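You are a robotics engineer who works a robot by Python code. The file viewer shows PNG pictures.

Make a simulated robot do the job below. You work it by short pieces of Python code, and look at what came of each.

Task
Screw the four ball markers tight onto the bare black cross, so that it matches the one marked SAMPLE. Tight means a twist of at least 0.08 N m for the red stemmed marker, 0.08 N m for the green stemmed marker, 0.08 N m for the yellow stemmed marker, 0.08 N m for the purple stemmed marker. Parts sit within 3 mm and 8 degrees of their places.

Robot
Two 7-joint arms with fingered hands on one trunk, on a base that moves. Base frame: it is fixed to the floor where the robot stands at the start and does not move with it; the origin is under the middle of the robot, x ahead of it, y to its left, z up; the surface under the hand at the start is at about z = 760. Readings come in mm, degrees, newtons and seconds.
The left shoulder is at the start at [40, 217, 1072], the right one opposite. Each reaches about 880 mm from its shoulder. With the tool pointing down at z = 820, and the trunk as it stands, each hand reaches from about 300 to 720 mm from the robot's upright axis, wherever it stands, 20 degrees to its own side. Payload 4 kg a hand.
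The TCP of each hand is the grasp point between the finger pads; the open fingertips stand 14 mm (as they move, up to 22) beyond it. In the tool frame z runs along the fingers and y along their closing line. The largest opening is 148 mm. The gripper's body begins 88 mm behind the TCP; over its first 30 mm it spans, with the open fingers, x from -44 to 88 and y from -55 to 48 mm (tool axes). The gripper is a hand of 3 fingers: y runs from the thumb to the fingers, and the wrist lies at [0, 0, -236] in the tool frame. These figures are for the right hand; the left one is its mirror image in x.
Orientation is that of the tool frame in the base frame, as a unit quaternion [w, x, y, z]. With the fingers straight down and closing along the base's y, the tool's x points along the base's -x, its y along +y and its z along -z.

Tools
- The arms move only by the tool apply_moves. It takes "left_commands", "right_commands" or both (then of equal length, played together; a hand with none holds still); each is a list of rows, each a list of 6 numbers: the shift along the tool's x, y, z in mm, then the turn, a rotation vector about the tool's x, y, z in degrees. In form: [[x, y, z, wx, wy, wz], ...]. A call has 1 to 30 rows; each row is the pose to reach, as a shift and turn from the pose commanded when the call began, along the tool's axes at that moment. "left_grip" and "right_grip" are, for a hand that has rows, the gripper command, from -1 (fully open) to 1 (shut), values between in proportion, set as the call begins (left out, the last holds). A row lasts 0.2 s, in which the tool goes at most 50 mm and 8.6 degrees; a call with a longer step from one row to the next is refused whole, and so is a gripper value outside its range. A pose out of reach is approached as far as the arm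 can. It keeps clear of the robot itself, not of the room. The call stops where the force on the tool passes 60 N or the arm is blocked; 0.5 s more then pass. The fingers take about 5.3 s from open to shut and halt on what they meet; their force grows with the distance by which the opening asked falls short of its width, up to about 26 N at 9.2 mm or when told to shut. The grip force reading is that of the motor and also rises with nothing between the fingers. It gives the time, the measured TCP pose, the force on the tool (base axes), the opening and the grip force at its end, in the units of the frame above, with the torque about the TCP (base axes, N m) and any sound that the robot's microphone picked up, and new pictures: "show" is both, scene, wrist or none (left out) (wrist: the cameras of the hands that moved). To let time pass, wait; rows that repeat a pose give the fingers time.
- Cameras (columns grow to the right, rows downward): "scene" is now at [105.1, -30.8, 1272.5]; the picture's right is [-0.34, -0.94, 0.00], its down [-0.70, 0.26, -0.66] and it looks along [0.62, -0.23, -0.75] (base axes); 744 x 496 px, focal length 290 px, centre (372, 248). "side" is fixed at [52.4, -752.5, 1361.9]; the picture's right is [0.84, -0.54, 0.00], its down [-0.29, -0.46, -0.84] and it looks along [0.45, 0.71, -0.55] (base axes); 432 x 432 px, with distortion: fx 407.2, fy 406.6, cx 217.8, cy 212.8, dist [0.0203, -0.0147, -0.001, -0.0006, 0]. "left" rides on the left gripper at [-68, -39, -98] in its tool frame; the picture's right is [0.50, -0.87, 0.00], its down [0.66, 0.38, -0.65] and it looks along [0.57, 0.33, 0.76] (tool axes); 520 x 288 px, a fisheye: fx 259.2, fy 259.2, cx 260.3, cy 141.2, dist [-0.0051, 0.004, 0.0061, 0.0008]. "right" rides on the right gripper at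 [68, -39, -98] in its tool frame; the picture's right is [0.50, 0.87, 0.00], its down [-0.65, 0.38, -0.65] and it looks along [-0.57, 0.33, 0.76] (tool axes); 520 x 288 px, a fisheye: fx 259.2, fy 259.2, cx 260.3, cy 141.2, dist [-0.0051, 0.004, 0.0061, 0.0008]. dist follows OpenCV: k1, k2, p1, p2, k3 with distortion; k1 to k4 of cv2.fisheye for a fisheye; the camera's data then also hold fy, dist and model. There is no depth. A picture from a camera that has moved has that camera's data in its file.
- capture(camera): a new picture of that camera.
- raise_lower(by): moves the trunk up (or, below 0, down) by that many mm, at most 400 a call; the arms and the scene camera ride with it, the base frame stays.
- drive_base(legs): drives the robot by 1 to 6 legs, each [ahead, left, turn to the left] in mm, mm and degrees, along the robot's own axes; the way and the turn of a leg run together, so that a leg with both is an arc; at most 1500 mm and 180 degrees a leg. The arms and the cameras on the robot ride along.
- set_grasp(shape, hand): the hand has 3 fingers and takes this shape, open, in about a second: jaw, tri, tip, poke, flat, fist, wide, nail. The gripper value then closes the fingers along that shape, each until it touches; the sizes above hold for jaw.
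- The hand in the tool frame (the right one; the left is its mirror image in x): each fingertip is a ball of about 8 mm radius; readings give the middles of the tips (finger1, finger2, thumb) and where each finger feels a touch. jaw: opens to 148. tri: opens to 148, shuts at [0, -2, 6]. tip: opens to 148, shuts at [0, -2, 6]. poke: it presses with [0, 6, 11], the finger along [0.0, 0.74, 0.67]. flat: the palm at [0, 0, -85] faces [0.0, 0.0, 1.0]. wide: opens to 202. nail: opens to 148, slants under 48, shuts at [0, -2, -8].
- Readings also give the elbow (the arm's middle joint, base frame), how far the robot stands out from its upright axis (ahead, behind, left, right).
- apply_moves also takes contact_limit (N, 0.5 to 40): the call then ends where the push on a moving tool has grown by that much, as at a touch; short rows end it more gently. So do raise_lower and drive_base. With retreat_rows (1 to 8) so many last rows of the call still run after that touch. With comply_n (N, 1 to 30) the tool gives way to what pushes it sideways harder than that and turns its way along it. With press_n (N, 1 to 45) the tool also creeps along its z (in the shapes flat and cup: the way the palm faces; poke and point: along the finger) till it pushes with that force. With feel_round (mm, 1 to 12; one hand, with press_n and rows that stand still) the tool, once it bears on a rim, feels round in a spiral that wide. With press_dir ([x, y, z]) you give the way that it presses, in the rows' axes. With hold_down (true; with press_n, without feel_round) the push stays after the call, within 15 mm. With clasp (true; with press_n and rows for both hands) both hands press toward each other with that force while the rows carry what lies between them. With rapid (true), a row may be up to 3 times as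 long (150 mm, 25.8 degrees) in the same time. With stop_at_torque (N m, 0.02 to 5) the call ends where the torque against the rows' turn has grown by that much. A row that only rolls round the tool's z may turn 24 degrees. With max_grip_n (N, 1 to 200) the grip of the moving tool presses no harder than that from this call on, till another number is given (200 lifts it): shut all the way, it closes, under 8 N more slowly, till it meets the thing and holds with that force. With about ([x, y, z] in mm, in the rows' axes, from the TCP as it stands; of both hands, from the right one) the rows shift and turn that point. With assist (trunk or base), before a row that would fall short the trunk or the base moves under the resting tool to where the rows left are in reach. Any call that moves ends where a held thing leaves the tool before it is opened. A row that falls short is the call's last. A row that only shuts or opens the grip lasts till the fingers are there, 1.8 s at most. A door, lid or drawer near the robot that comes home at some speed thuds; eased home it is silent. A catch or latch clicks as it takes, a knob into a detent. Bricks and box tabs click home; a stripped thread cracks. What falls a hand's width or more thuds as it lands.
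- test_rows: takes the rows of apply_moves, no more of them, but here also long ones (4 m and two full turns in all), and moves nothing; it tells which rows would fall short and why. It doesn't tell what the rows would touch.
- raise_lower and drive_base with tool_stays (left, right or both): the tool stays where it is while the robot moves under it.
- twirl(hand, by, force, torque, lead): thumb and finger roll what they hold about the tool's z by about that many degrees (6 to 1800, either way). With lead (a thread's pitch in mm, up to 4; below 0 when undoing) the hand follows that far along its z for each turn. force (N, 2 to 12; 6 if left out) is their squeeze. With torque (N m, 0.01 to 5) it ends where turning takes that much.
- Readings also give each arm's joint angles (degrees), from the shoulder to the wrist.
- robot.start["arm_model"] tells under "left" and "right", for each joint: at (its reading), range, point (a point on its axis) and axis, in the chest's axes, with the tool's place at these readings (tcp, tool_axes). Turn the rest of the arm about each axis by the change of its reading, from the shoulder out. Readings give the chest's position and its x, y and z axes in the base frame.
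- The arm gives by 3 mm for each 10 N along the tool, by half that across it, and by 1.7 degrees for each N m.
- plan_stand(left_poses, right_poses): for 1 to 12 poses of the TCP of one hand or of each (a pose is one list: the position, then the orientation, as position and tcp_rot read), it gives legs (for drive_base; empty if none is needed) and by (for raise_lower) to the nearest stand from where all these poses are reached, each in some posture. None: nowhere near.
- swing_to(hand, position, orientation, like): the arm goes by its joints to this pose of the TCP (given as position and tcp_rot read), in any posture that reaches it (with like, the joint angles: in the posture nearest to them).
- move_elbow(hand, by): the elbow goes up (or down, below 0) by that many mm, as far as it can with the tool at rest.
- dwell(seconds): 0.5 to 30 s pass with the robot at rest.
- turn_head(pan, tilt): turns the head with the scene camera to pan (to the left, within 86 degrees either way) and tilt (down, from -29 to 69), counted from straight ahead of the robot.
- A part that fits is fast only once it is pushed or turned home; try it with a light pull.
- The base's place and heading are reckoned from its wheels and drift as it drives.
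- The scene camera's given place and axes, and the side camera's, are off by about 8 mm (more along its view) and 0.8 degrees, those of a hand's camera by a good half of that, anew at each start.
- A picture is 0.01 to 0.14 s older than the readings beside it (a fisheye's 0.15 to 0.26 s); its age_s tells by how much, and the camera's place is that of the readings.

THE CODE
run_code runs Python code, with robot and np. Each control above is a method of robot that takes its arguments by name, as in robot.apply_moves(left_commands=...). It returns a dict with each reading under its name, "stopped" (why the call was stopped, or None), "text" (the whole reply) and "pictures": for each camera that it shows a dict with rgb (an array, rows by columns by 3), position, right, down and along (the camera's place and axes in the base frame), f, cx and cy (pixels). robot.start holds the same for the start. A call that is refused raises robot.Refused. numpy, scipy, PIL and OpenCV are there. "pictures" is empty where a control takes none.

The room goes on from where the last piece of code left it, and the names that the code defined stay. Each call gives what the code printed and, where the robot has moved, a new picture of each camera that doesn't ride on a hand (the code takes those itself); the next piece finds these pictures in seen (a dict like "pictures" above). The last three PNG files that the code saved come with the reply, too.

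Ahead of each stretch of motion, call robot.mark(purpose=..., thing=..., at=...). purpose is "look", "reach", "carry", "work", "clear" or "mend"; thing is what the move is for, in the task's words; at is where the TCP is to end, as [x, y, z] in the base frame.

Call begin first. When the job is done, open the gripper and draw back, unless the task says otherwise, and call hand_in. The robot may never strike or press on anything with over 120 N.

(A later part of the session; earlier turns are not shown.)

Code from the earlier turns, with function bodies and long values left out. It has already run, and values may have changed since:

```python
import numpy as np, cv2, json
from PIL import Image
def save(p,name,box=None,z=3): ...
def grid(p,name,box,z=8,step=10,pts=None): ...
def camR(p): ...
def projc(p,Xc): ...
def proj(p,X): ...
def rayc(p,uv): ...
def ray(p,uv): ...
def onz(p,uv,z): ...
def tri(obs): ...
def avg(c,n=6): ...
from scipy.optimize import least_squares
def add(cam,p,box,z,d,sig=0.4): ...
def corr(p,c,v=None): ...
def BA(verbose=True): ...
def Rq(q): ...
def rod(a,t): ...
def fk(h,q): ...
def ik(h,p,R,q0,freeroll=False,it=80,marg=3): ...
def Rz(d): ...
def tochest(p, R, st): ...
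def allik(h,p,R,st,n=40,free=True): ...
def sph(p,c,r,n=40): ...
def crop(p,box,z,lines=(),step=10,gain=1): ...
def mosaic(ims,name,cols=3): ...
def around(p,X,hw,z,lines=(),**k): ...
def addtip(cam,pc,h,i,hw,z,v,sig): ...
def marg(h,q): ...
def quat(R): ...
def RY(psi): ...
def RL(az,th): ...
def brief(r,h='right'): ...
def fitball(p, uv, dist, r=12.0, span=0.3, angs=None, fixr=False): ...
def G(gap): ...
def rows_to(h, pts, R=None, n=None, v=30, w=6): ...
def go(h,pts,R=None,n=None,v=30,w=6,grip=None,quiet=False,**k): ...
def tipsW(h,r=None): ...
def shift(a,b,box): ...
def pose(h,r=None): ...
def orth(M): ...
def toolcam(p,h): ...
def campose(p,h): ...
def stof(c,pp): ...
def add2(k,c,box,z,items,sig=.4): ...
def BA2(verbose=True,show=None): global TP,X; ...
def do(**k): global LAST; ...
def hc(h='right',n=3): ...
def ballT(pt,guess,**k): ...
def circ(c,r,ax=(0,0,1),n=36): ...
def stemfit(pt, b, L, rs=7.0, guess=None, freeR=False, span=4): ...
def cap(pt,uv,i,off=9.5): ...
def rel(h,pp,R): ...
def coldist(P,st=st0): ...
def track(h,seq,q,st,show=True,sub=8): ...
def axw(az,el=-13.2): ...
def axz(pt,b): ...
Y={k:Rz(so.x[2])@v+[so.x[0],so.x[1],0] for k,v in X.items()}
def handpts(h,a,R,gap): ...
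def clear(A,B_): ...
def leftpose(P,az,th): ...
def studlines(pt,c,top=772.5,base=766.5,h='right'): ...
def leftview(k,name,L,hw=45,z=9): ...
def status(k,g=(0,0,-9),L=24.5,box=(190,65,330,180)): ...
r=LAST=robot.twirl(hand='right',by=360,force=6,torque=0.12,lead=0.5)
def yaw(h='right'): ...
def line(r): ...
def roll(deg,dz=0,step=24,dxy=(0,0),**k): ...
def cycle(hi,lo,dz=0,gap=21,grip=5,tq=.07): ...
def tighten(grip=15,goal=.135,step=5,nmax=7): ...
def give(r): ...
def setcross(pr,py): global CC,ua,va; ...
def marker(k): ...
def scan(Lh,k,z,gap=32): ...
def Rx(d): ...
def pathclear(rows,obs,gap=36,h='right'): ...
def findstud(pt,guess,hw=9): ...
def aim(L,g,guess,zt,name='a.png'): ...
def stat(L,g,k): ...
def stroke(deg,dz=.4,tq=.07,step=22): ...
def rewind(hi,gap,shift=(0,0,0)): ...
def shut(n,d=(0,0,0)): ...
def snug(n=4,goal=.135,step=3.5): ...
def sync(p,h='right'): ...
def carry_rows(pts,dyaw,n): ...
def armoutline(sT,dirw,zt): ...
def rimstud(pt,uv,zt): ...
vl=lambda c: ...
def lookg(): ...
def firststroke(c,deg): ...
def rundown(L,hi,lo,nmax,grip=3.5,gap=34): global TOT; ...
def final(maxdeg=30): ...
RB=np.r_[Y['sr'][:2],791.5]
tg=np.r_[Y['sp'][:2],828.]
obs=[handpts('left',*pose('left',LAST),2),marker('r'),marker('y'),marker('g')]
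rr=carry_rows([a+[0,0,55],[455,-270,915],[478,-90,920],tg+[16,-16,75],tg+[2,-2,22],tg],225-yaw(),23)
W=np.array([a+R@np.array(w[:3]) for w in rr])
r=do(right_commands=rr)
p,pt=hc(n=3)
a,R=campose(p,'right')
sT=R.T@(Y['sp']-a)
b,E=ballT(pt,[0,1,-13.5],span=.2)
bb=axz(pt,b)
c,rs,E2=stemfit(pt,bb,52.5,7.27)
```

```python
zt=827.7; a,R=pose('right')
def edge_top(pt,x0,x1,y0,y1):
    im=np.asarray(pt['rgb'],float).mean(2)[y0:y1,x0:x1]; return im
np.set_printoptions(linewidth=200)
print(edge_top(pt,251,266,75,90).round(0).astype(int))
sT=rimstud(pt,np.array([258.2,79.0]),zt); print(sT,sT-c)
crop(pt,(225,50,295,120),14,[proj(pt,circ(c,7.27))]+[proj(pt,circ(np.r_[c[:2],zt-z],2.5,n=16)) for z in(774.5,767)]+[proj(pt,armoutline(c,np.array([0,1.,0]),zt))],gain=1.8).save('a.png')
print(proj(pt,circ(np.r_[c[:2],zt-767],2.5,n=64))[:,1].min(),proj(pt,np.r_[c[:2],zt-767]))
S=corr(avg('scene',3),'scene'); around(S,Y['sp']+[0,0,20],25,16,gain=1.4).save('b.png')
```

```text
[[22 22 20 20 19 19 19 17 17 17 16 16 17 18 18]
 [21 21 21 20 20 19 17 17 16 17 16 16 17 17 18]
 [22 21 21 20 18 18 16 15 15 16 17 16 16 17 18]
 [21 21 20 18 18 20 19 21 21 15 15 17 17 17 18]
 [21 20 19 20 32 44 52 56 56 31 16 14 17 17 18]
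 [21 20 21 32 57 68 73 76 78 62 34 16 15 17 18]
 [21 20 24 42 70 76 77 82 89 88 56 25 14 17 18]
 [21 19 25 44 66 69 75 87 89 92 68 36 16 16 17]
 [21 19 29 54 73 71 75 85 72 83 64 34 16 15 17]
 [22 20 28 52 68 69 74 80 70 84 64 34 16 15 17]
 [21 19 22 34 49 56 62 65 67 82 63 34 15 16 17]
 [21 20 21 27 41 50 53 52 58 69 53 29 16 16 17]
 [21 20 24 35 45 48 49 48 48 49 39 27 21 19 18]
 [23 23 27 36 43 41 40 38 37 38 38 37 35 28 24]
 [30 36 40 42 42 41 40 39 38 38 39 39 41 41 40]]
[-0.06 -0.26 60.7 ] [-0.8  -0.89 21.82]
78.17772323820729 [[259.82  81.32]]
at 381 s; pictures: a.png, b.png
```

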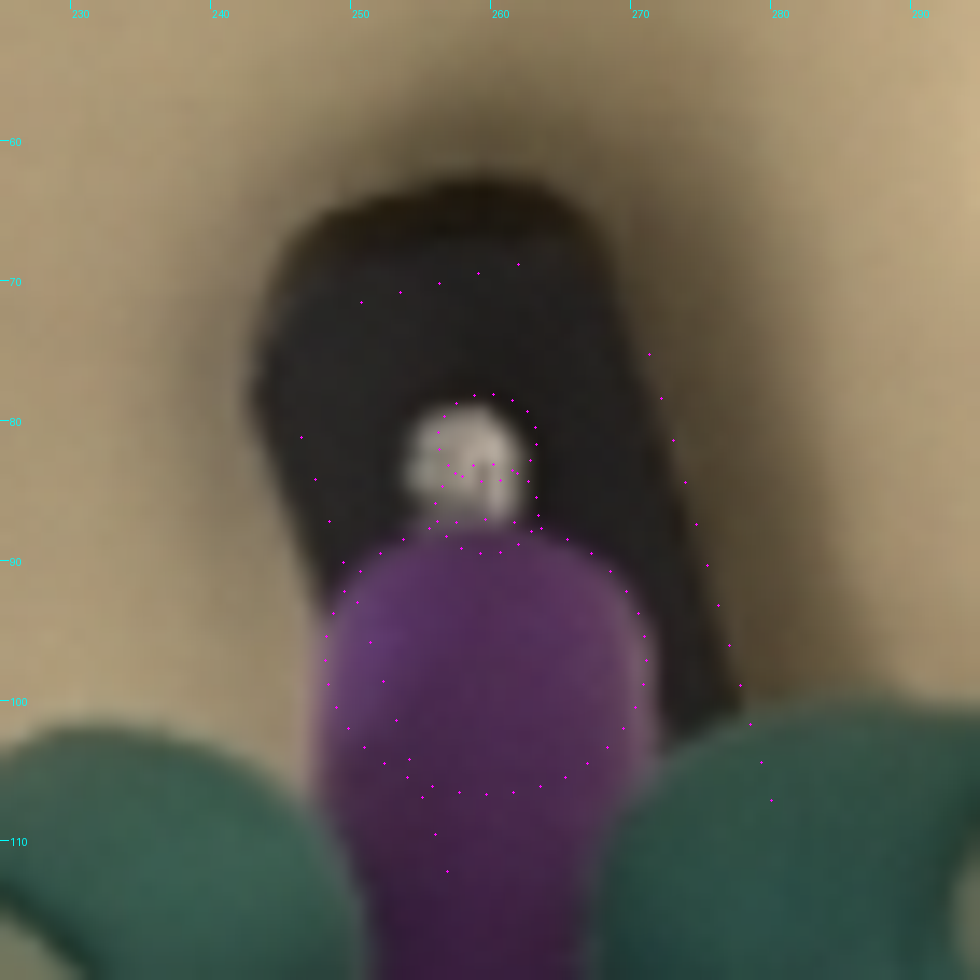

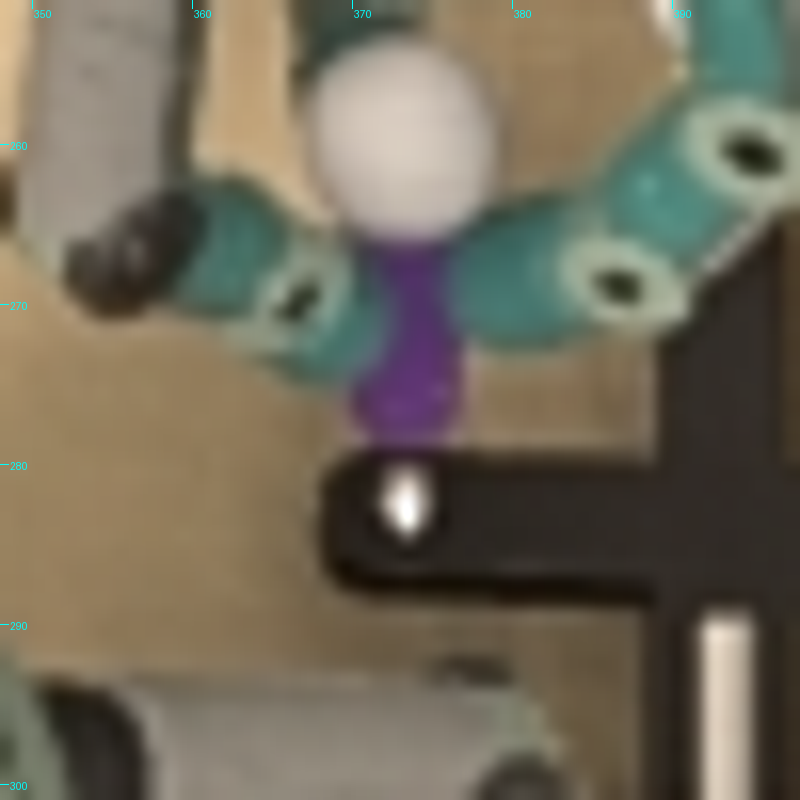

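```python
sT0=sT.copy(); pt0=pt; zt0=zt
r=do(right_commands=[[-.5,-.6,4,0,0,0],[-.8,-1.,8,0,0,0],[-.8,-1.,9.5,0,0,0]]); line(r)
p,pt=hc(n=3); a2=campose(p,'right')[0]; zt=(a2[2]*2+r['right_position'][2])/3; print(a2,zt)
b,E=ballT(pt,[0,1,-13.5],span=.2); bb=axz(pt,b); c,rs,E2=stemfit(pt,bb,52.5,7.27); print(b,bb,c)
ov=lambda pt,c,zt:[proj(pt,circ(np.r_[c[:2],zt-z],2.5,n=16)) for z in(767,)]+[proj(pt,armoutline(c,np.array([0,1.,0]),zt))]
mosaic([crop(pt0,(230,55,290,115),12,ov(pt0,sT0,zt0),gain=1.8),crop(pt,(230,55,290,115),12,ov(pt,c,zt)+[proj(pt,circ(c,7.27))],gain=1.8)],'a.png')
```

```text
t 382.0 pos [461.9, 16.4, 820.8] yaw 224.9 q7 -73.3 F [0.3, 0.2, -0.6] T [-0.03, -0.01, -0.01] gap 11.0 grip 3.9 LT -0.02 None | None
[462.45  18.57 819.52] 819.9496469382011
[  1.2    0.28 -14.54] [  0.41   0.73 -13.6 ] [ 0.62  0.67 38.9 ]
at 382 s; pictures: scene, side, a.png
```

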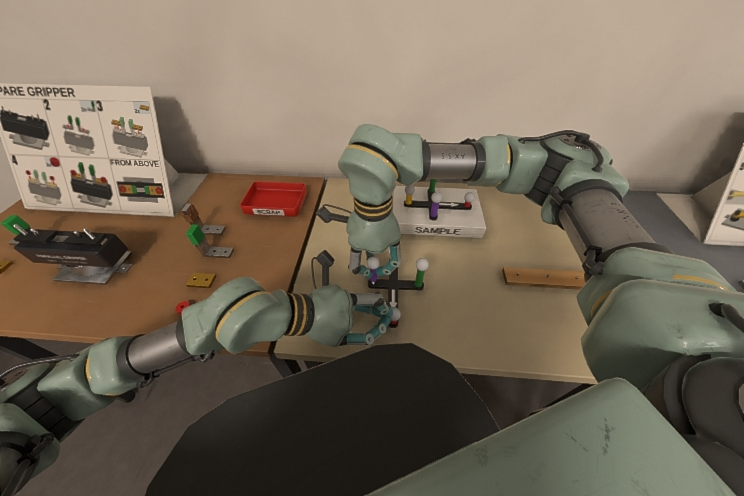

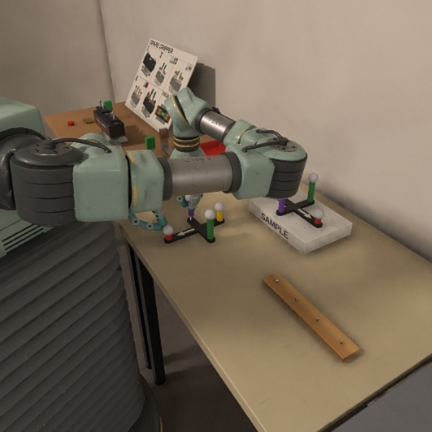

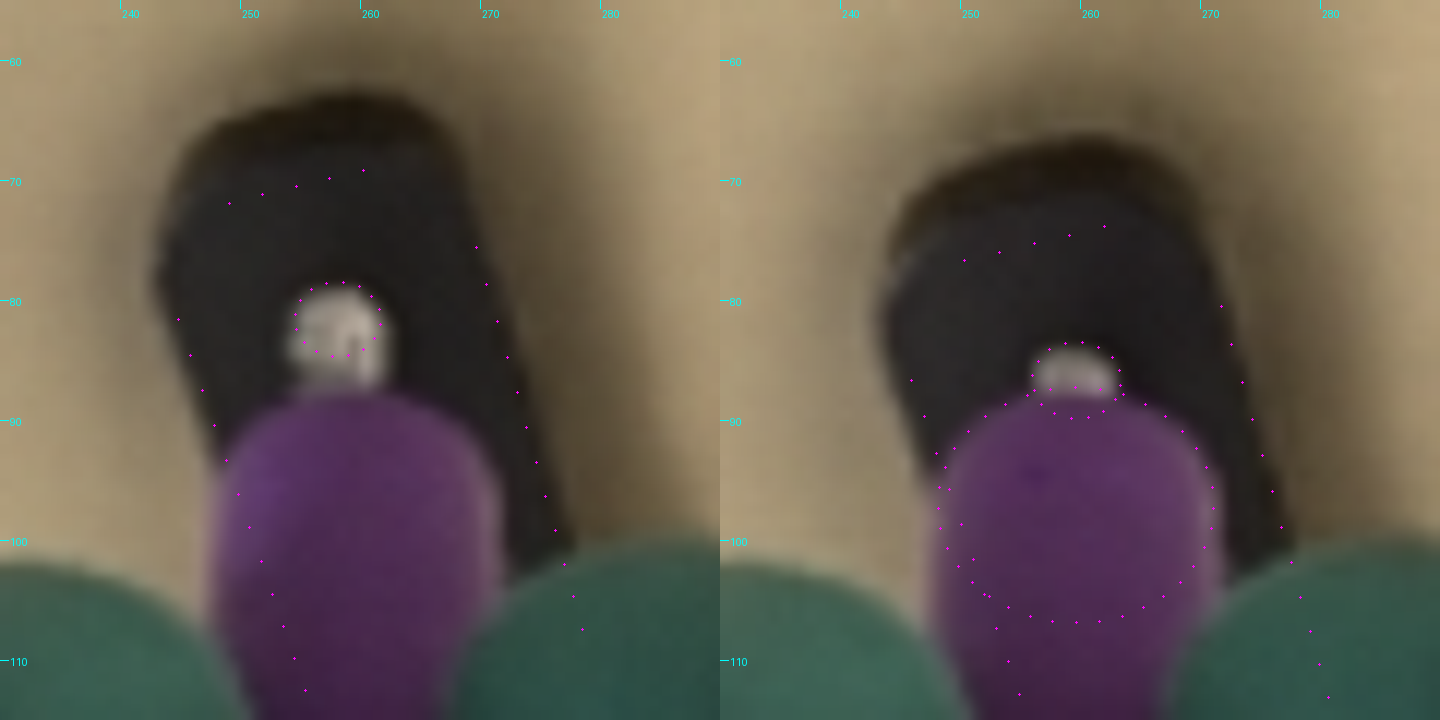

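```python
r=do(right_commands=[[0,0,float(z),0,0,0] for z in [2,3.5]+list(np.arange(4.7,13,1.2))],contact_limit=2.5); line(r)
r=do(right_commands=[[0]*6]*4,press_n=3); line(r)
mosaic(stat(52.5,[0,1,-14],'p'),'a.png')
```

```text
t 384.1 pos [461.2, 19.0, 809.3] yaw 224.9 q7 -72.9 F [-0.5, -0.7, 1.9] T [-0.01, 0.03, -0.01] gap 11.5 grip 4.1 LT 0.0 None | None
t 385.0 pos [461.3, 19.0, 808.8] yaw 224.9 q7 -72.9 F [-0.04, 0.21, 2.09] T [-0.04, 0.03, -0.02] gap 12.2 grip 6.3 LT 0.03 None | None
ball [  0.99   0.44 -15.31] [  0.43   0.76 -14.65] foot [ 0.46  0.71 37.85] tcp [462.79  18.2  809.31] foot z 771.46
at 385 s; pictures: scene, side, a.png
```

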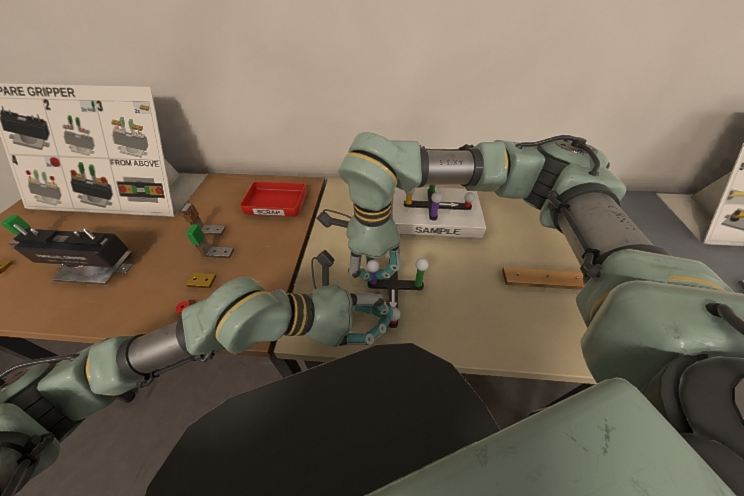

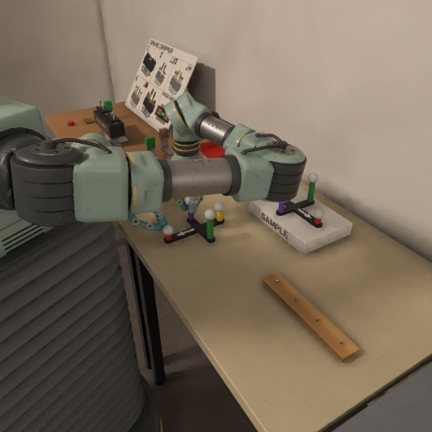

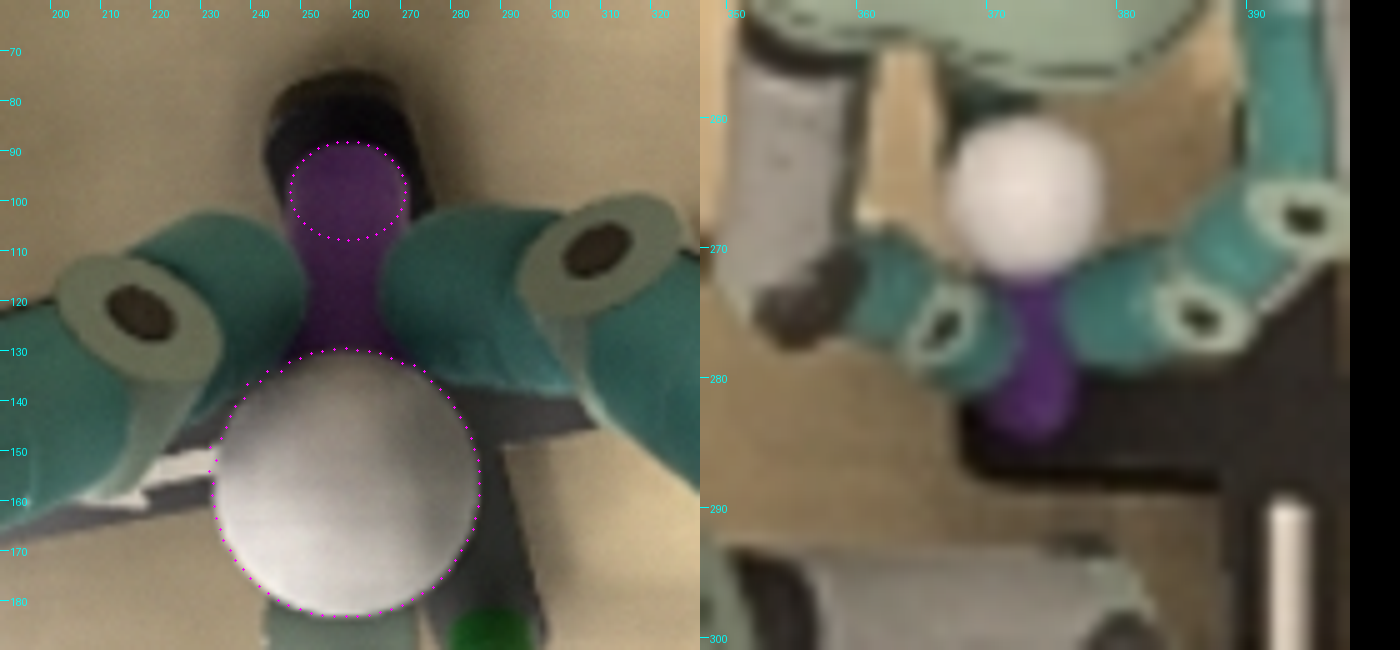

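```python
robot.mark(purpose='work',thing='purple stemmed marker',at=[462.5,18.,827.])
r=firststroke([.45,.7],200); line(r); TOT=200; print(r['right_joint angles'],r['right_elbow'],r['left_wrist_force'])
mosaic(stat(52.5,[0,1,-14.5],'p'),'a.png')
```

```text
t 388.1 pos [463.0, 17.4, 808.5] yaw 24.7 q7 102.8 F [0.1, 0.6, 2.0] T [-0.01, -0.01, 0.02] gap 10.8 grip 4.5 LT 0.04 None | None
[63.6, 33.0, -59.2, 117.1, -165.1, 148.9, 102.8] [466.4, -243.2, 942.2] [0.0, -0.2, -0.2]
ball [  0.26   1.05 -14.18] [  0.52   0.91 -14.48] foot [ 0.68  0.88 38.02] tcp [463.43  17.03 808.47] foot z 770.45
at 388 s; pictures: scene, side, a.png
```

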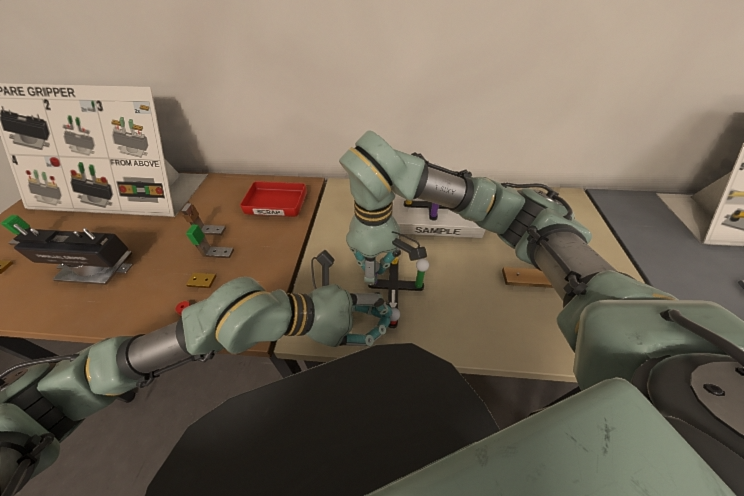

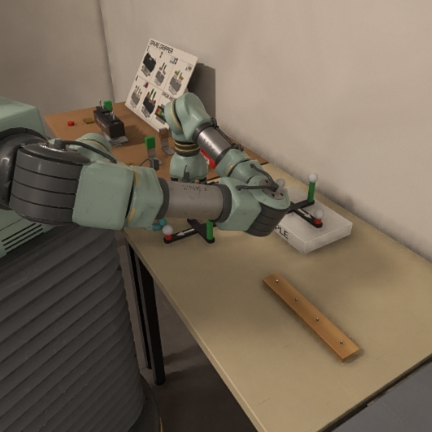

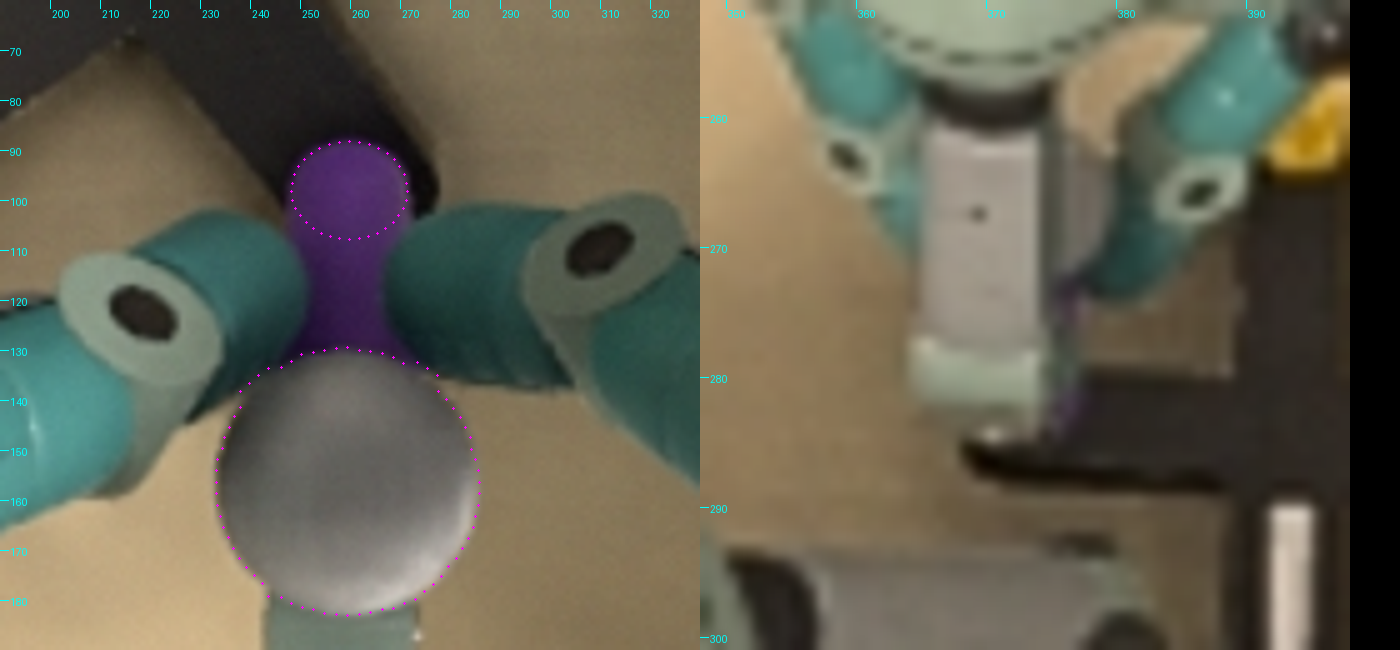

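```python
a,R=pose('right')
r=rewind(230,33,R@np.array([.5,.4,-14.4+.7-8])); line(r); print(r['right_joint angles'],r['right_elbow'],r['left_wrist_force'])
ims=rundown(52.5,230,40,2,gap=33); print(LAST['right_joint angles'],LAST['right_elbow'],LAST['left_wrist_force'])
mosaic(ims+stat(52.5,[0,1,8],'p'),'a.png')
```

```text
t 392.3 pos [463.3, 17.9, 829.8] yaw 230.4 q7 -68.0 F [0.5, -0.1, -0.3] T [-0.02, 0.03, -0.01] gap 32.4 grip 0.0 LT 0.01 None | None
[96.7, 37.5, -100.1, 117.4, -118.6, 98.9, -68.0] [487.9, -257.8, 1103.6] [-0.1, -0.5, 0.6]
  ball [-0.11  0.22  5.1 ]
t 395.4 pos [462.6, 18.6, 831.8] yaw 40.2 q7 105.4 F [0.5, 0.4, 0.9] T [-0.05, -0.01, 0.04] gap 19.6 grip 3.2 LT 0.01 None | None
  total 390
  ball [ 0.67 -0.55  6.38]
t 401.9 pos [462.7, 18.4, 830.5] yaw 40.3 q7 105.8 F [0.1, 0.7, -0.6] T [-0.02, -0.05, 0.0] gap 20.1 grip 3.0 LT -0.01 None | None
  total 580
[76.9, 36.7, -73.1, 117.6, -141.6, 128.5, 105.8] [485.8, -254.7, 1007.7] [0.1, 0.5, -1.0]
ball [-0.77  0.33  8.44] [-0.04 -0.07  7.36] foot [-0.03 -0.36 59.86] tcp [462.34  16.64 830.01] foot z 770.14
at 402 s; pictures: scene, side
```

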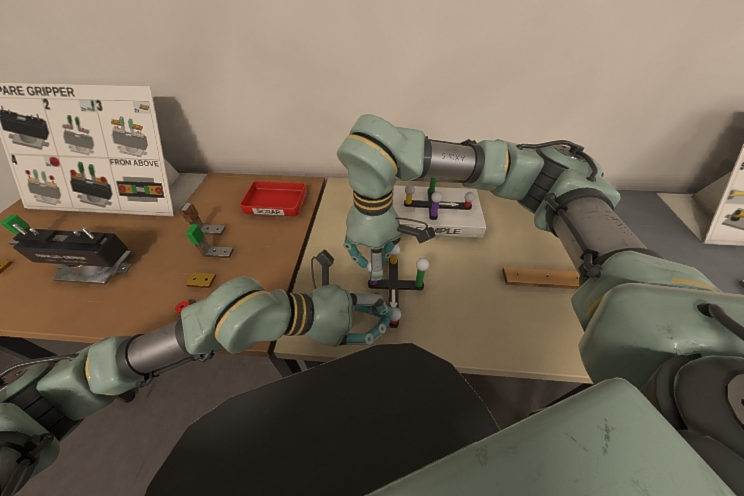

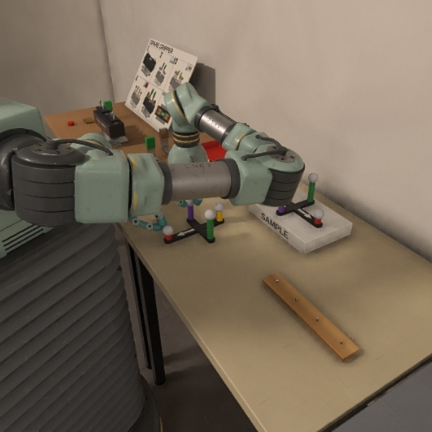

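```python
ims+=rundown(52.5,232,36,4,gap=33); print(LAST['right_joint angles'],LAST['right_elbow'],LAST['left_wrist_force'])
mosaic([ims[0],ims[3],ims[-1]],'a.png')
mosaic(stat(52.5,[0,1,8],'p'),'b.png')
pl=avg('left',2); crop(pl,(120,0,360,180),5,gain=1.5).save('c.png')
```

```text
ball [-0.27 -0.79  8.02]
t 409.0 pos [463.7, 18.3, 830.2] yaw 36.0 q7 109.8 F [0.3, 0.7, 0.8] T [-0.02, 0.0, 0.01] gap 20.6 grip 3.7 LT -0.02 None | None
  total 776
  ball [ 1.37 -0.52  7.48]
t 415.6 pos [462.4, 19.7, 829.8] yaw 36.3 q7 110.0 F [-0.3, -0.2, -0.6] T [-0.01, -0.02, 0.02] gap 19.9 grip 3.7 LT 0.03 None | None
  total 972
  ball [-1.03 -0.97  8.13]
t 422.4 pos [462.4, 17.9, 830.4] yaw 36.1 q7 110.5 F [-0.7, -0.3, 0.6] T [0.01, -0.03, 0.02] gap 20.2 grip 3.3 LT 0.01 None | None
  total 1168
  ball [ 0.64 -0.51  7.59]
t 429.2 pos [462.4, 18.9, 829.9] yaw 36.3 q7 111.0 F [0.8, 0.2, -0.9] T [0.0, -0.02, 0.0] gap 21.7 grip 2.7 LT -0.03 None | None
  total 1364
[78.4, 36.6, -74.5, 117.4, -139.9, 127.2, 111.0] [486.9, -258.0, 1013.7] [-0.4, 0.6, -0.4]
ball [-0.44  0.82  8.46] [0.24 0.44 7.46] foot [-0.34  0.66 59.96] tcp [463.14  19.26 830.71] foot z 770.75
at 429 s; pictures: scene, side, a.png, b.png, c.png
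```

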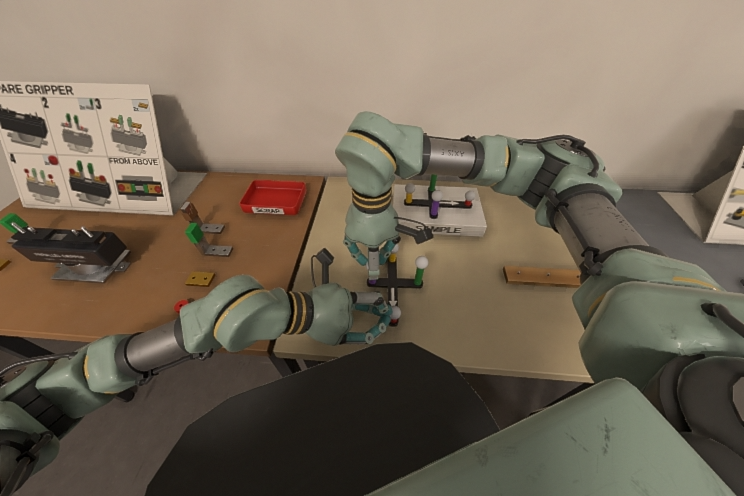

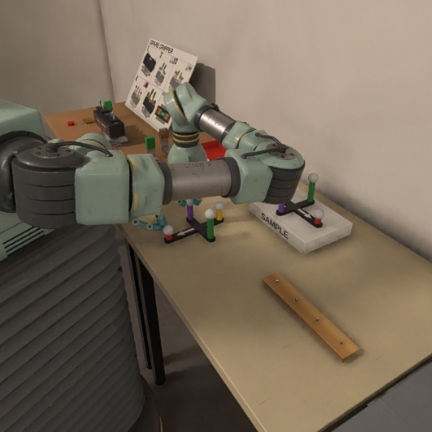

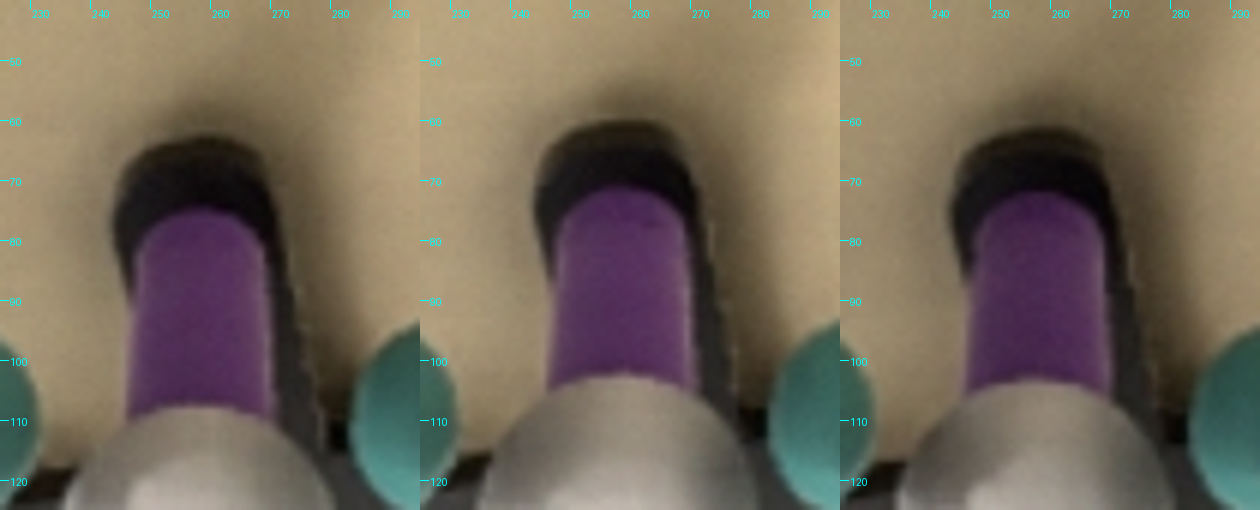

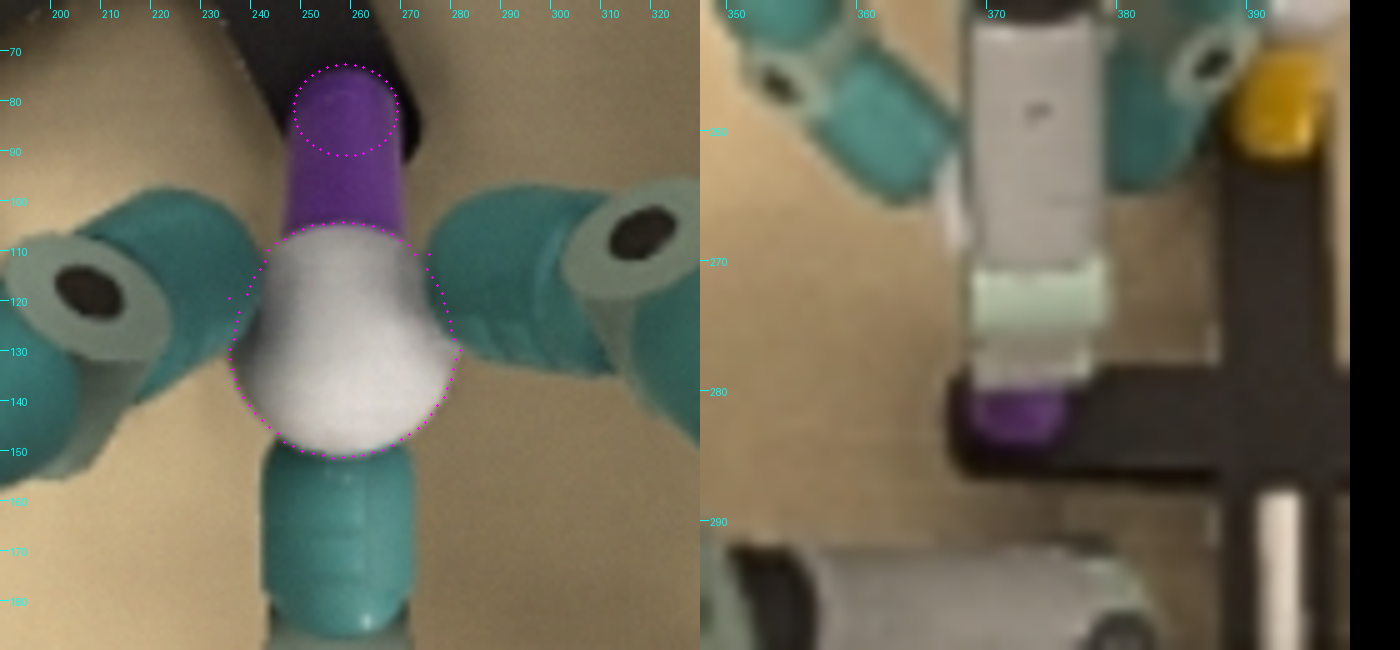

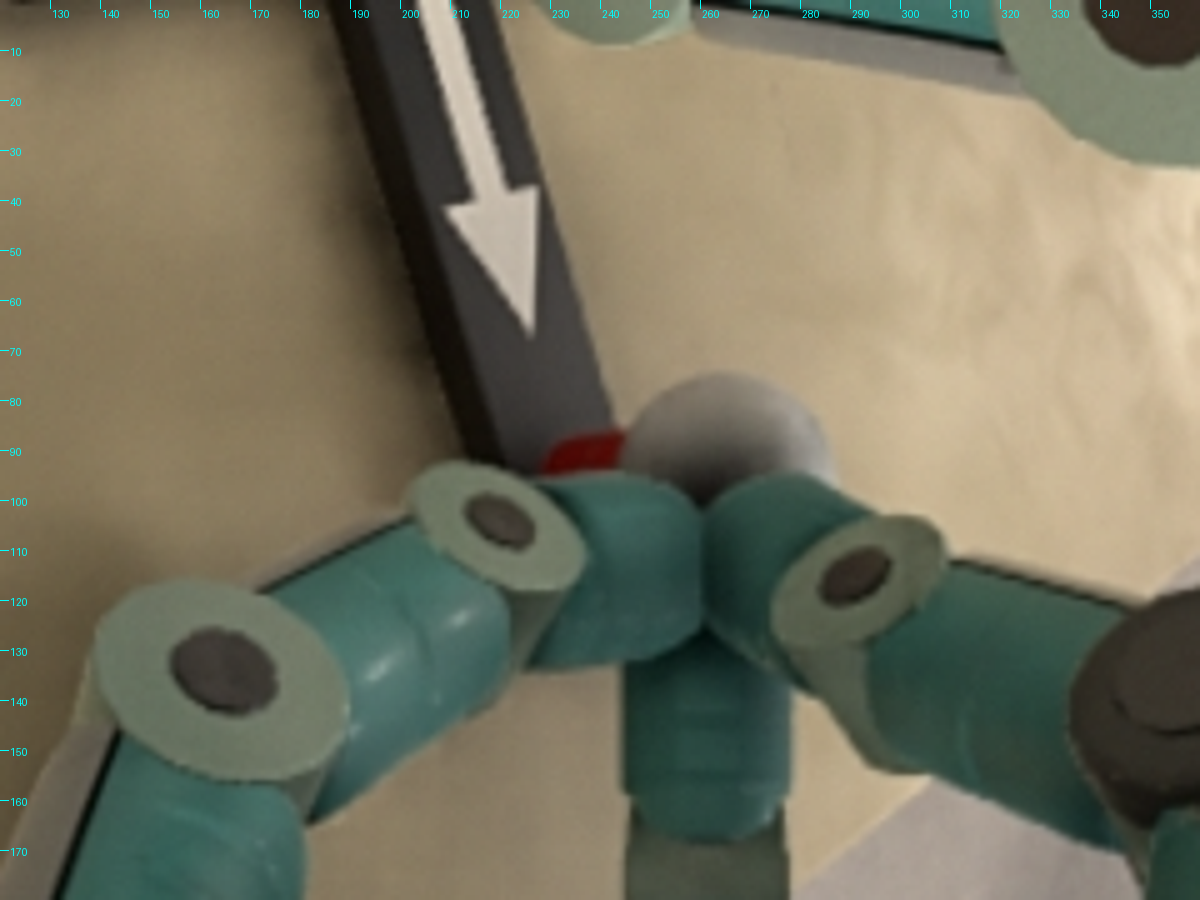

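```python
pl,plt_=hc('left',3)
E=np.array([[245.0,86.0],[248.5,81.0],[254,76.8],[259,74.9],[264.5,74.3],[270,75.0],[276,77.8],[281,82.4],[284.3,88],[286,94.5]])
rays=np.array([ray(plt_,e) for e in E]); o=plt_['position']
so=least_squares(lambda x:np.linalg.norm(np.cross(rays,x-o),axis=1)-12.5,[0,0,28]); print(so.x,so.fun.round(2))
al,Rl=pose('left',LAST); print(al+Rl@so.x, Rl.T@(RB-al))
tips=np.array(LAST['left_fingertips']); print(np.linalg.norm(tips-so.x,axis=1)-20.5, np.linalg.norm(tips-Rl.T@(RB-al),axis=1)-20.5, LAST.get('left_touch'))
crop(plt_,(220,55,310,125),12,[E],gain=1.6).save('a.png')
```

```text
[ 1.86 -0.03 31.62] [-0.04  0.    0.02  0.02  0.    0.05 -0.01 -0.06 -0.06  0.08]
[378.06 -28.33 786.89] [ 0.37 -1.96 26.14]
[6.64 7.03 6.32] [1.6  2.73 0.52] None
at 429 s; pictures: a.png
```

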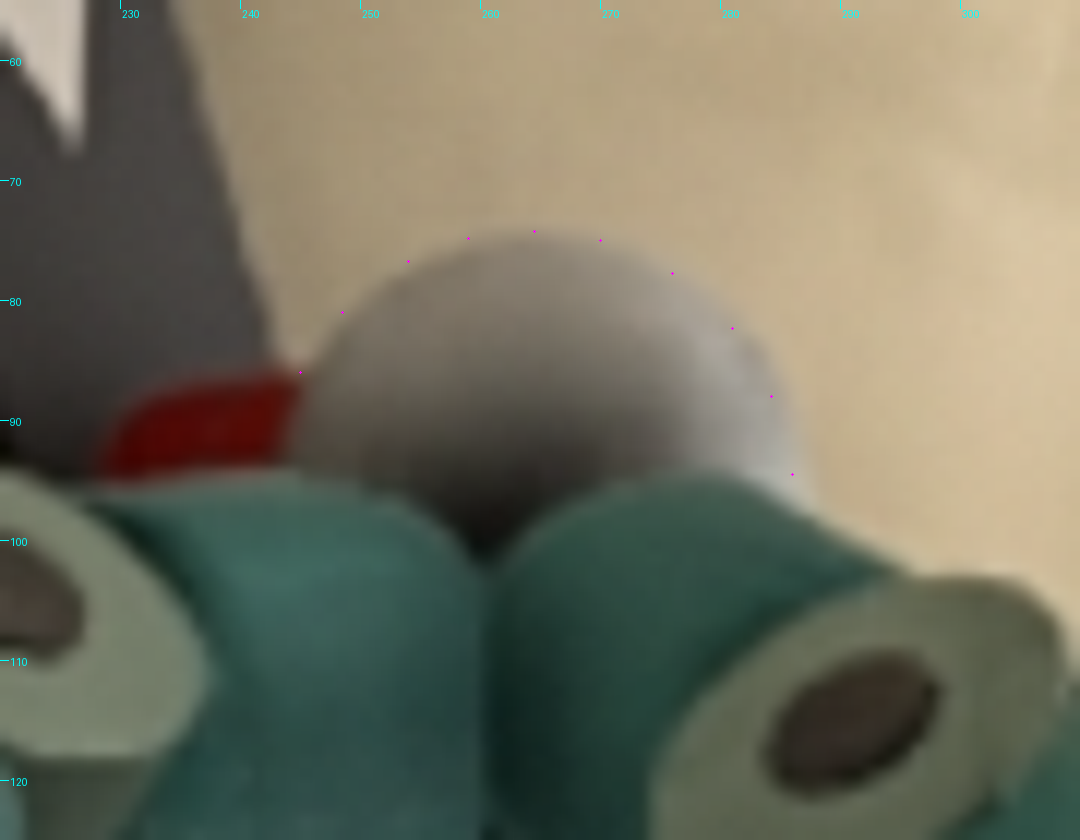

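```python
ims+=rundown(52.5,232,50,2,gap=33); print(LAST['right_joint angles'],LAST['right_elbow'],LAST['left_wrist_force'],LAST.get('left_touch')); give(LAST)
mosaic(stat(52.5,[0,1,8],'p'),'b.png')
pl=avg('left',2); crop(pl,(120,0,360,180),5,gain=1.5).save('c.png')
```

```text
ball [1.11 0.48 7.3 ]
t 436.6 pos [463.8, 19.5, 829.5] yaw 50.6 q7 98.2 F [1.1, 0.2, 0.2] T [0.0, -0.01, 0.08] gap 21.3 grip 3.5 LT 0.01 None | stopped in row 9 (right hand): the torque grew by the amount asked; the commanded pose is now the measured one
  total 1545
[79.7, 37.0, -76.8, 117.2, -137.7, 124.2, 98.2] [489.2, -257.7, 1023.5] [-0.6, 0.8, 0.6] None
    side give [ 0.1 -0.   0.3] touch [[11.6, 7.4, 6.7], [-8.6, 5.5, 6.8], [0.8, -12.1, 6.8]] left F [-0.6, 0.8, 0.6]
ball [ 0.63  0.79 11.21] [ 0.49  0.87 11.42] foot [ 1.    0.35 63.92] tcp [463.51  18.05 830.46] foot z 766.54
at 437 s; pictures: scene, side, b.png, c.png
```

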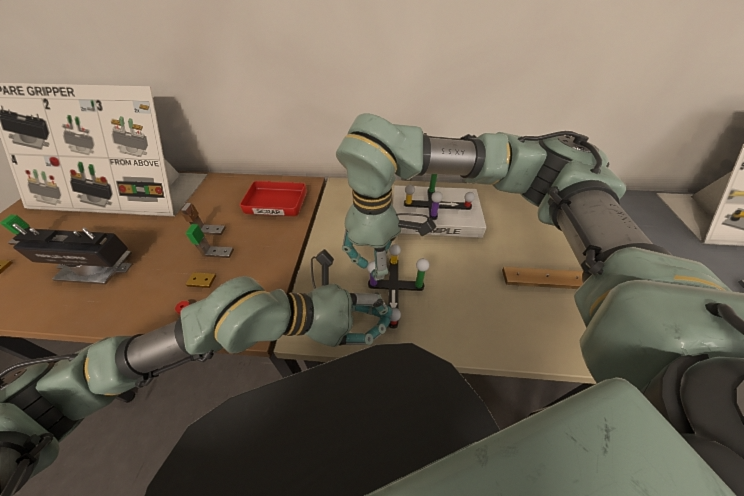

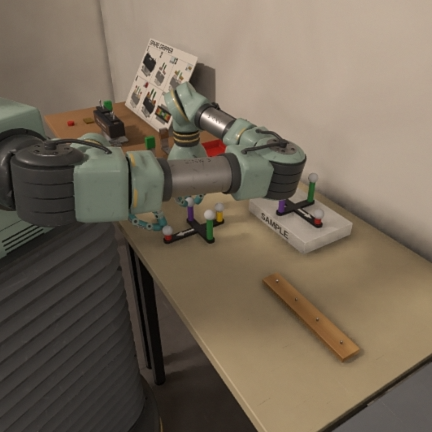

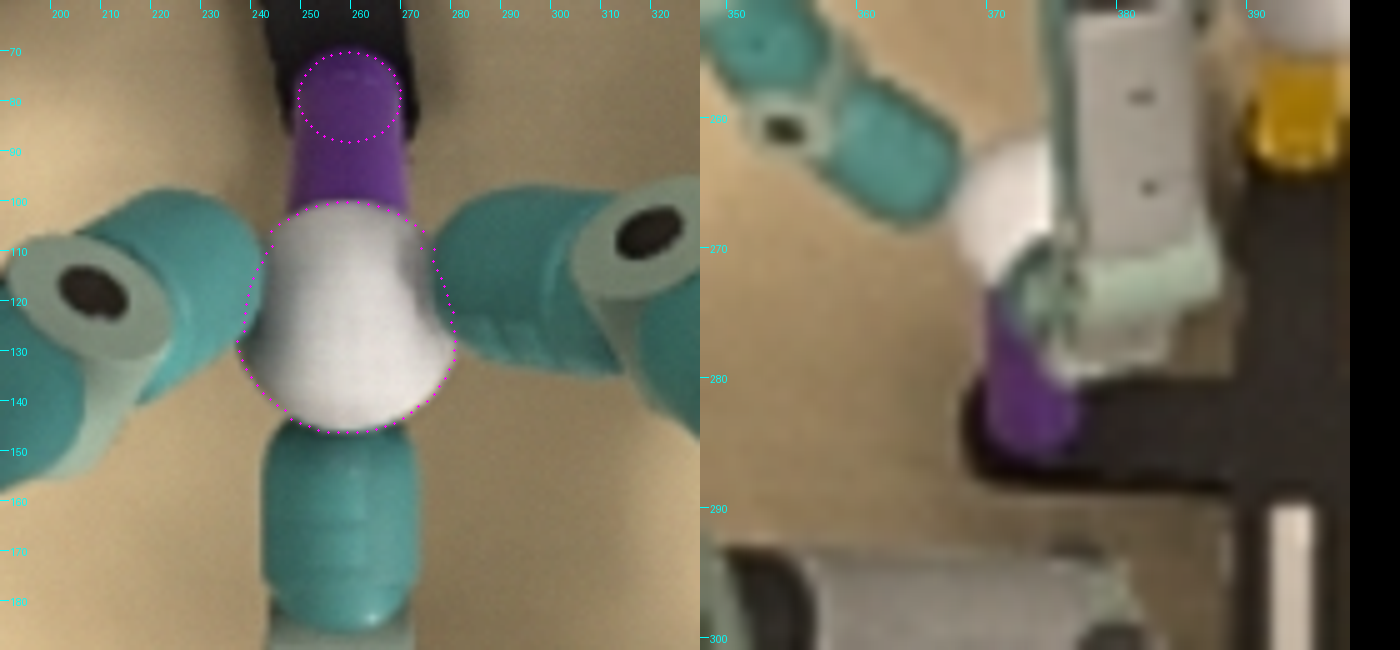

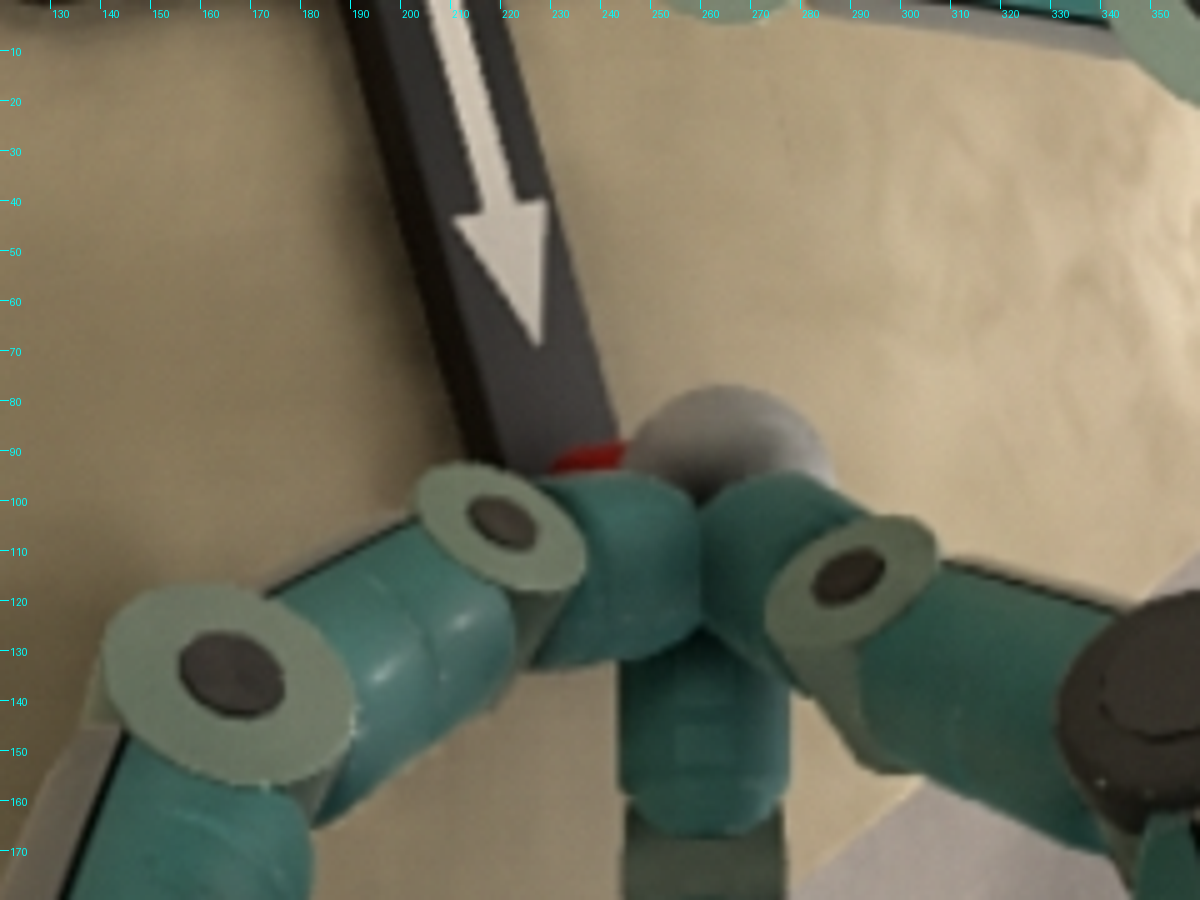

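```python
r=shut(9,(0,0,1.0)); line(r); give(r); T0=r['right_ft_torque'][2]
r=do(right_commands=[[0,0,0,0,0,float(w)] for w in np.arange(3,28,3)],press_n=4,stop_at_torque=float(np.clip(.135-.7*max(T0,0),.08,.135))); line(r); give(r); print(r.get('left_touch'),r['right_joint angles'],r['right_elbow'])
mosaic(stat(52.5,[0,1,10],'p'),'b.png')
pl=avg('left',2); crop(pl,(120,0,360,180),5,gain=1.5).save('c.png')
```

```text
t 437.1 pos [464.0, 19.3, 829.5] yaw 50.6 q7 98.2 F [1.6, -1.3, 1.0] T [-0.02, -0.03, 0.06] gap 21.5 grip 8.9 LT 0.01 None | None
    side give [ 0.2 -0.   0.6] touch [[12.5, 7.0, 7.1], [-9.0, 6.5, 5.7], [0.3, -13.0, 6.9]] left F [-1.0, -0.4, 0.2]
t 440.9 pos [463.4, 15.9, 830.8] yaw 24.4 q7 120.8 F [0.3, -2.1, 2.8] T [-0.01, 0.03, 0.08] gap 21.0 grip 9.3 LT -0.03 None | stopped in row 9 (right hand): the torque grew by the amount asked; the commanded pose is now the measured one
    side give [-0.7  1.5  0.5] touch [[12.6, 6.2, 7.8], [-9.0, 4.7, 6.3], [1.1, -11.2, 7.2]] left F [-1.9, 1.8, 1.1]
None [76.5, 36.6, -72.4, 117.3, -142.3, 129.4, 120.8] [485.6, -256.6, 1006.6]
ball [ 1.95  1.01 10.93] [ 0.93  1.6  12.52] foot [ 1.41  0.95 65.02] tcp [463.23  16.65 830.44] foot z 765.42
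at 441 s; pictures: scene, side, b.png, c.png
```

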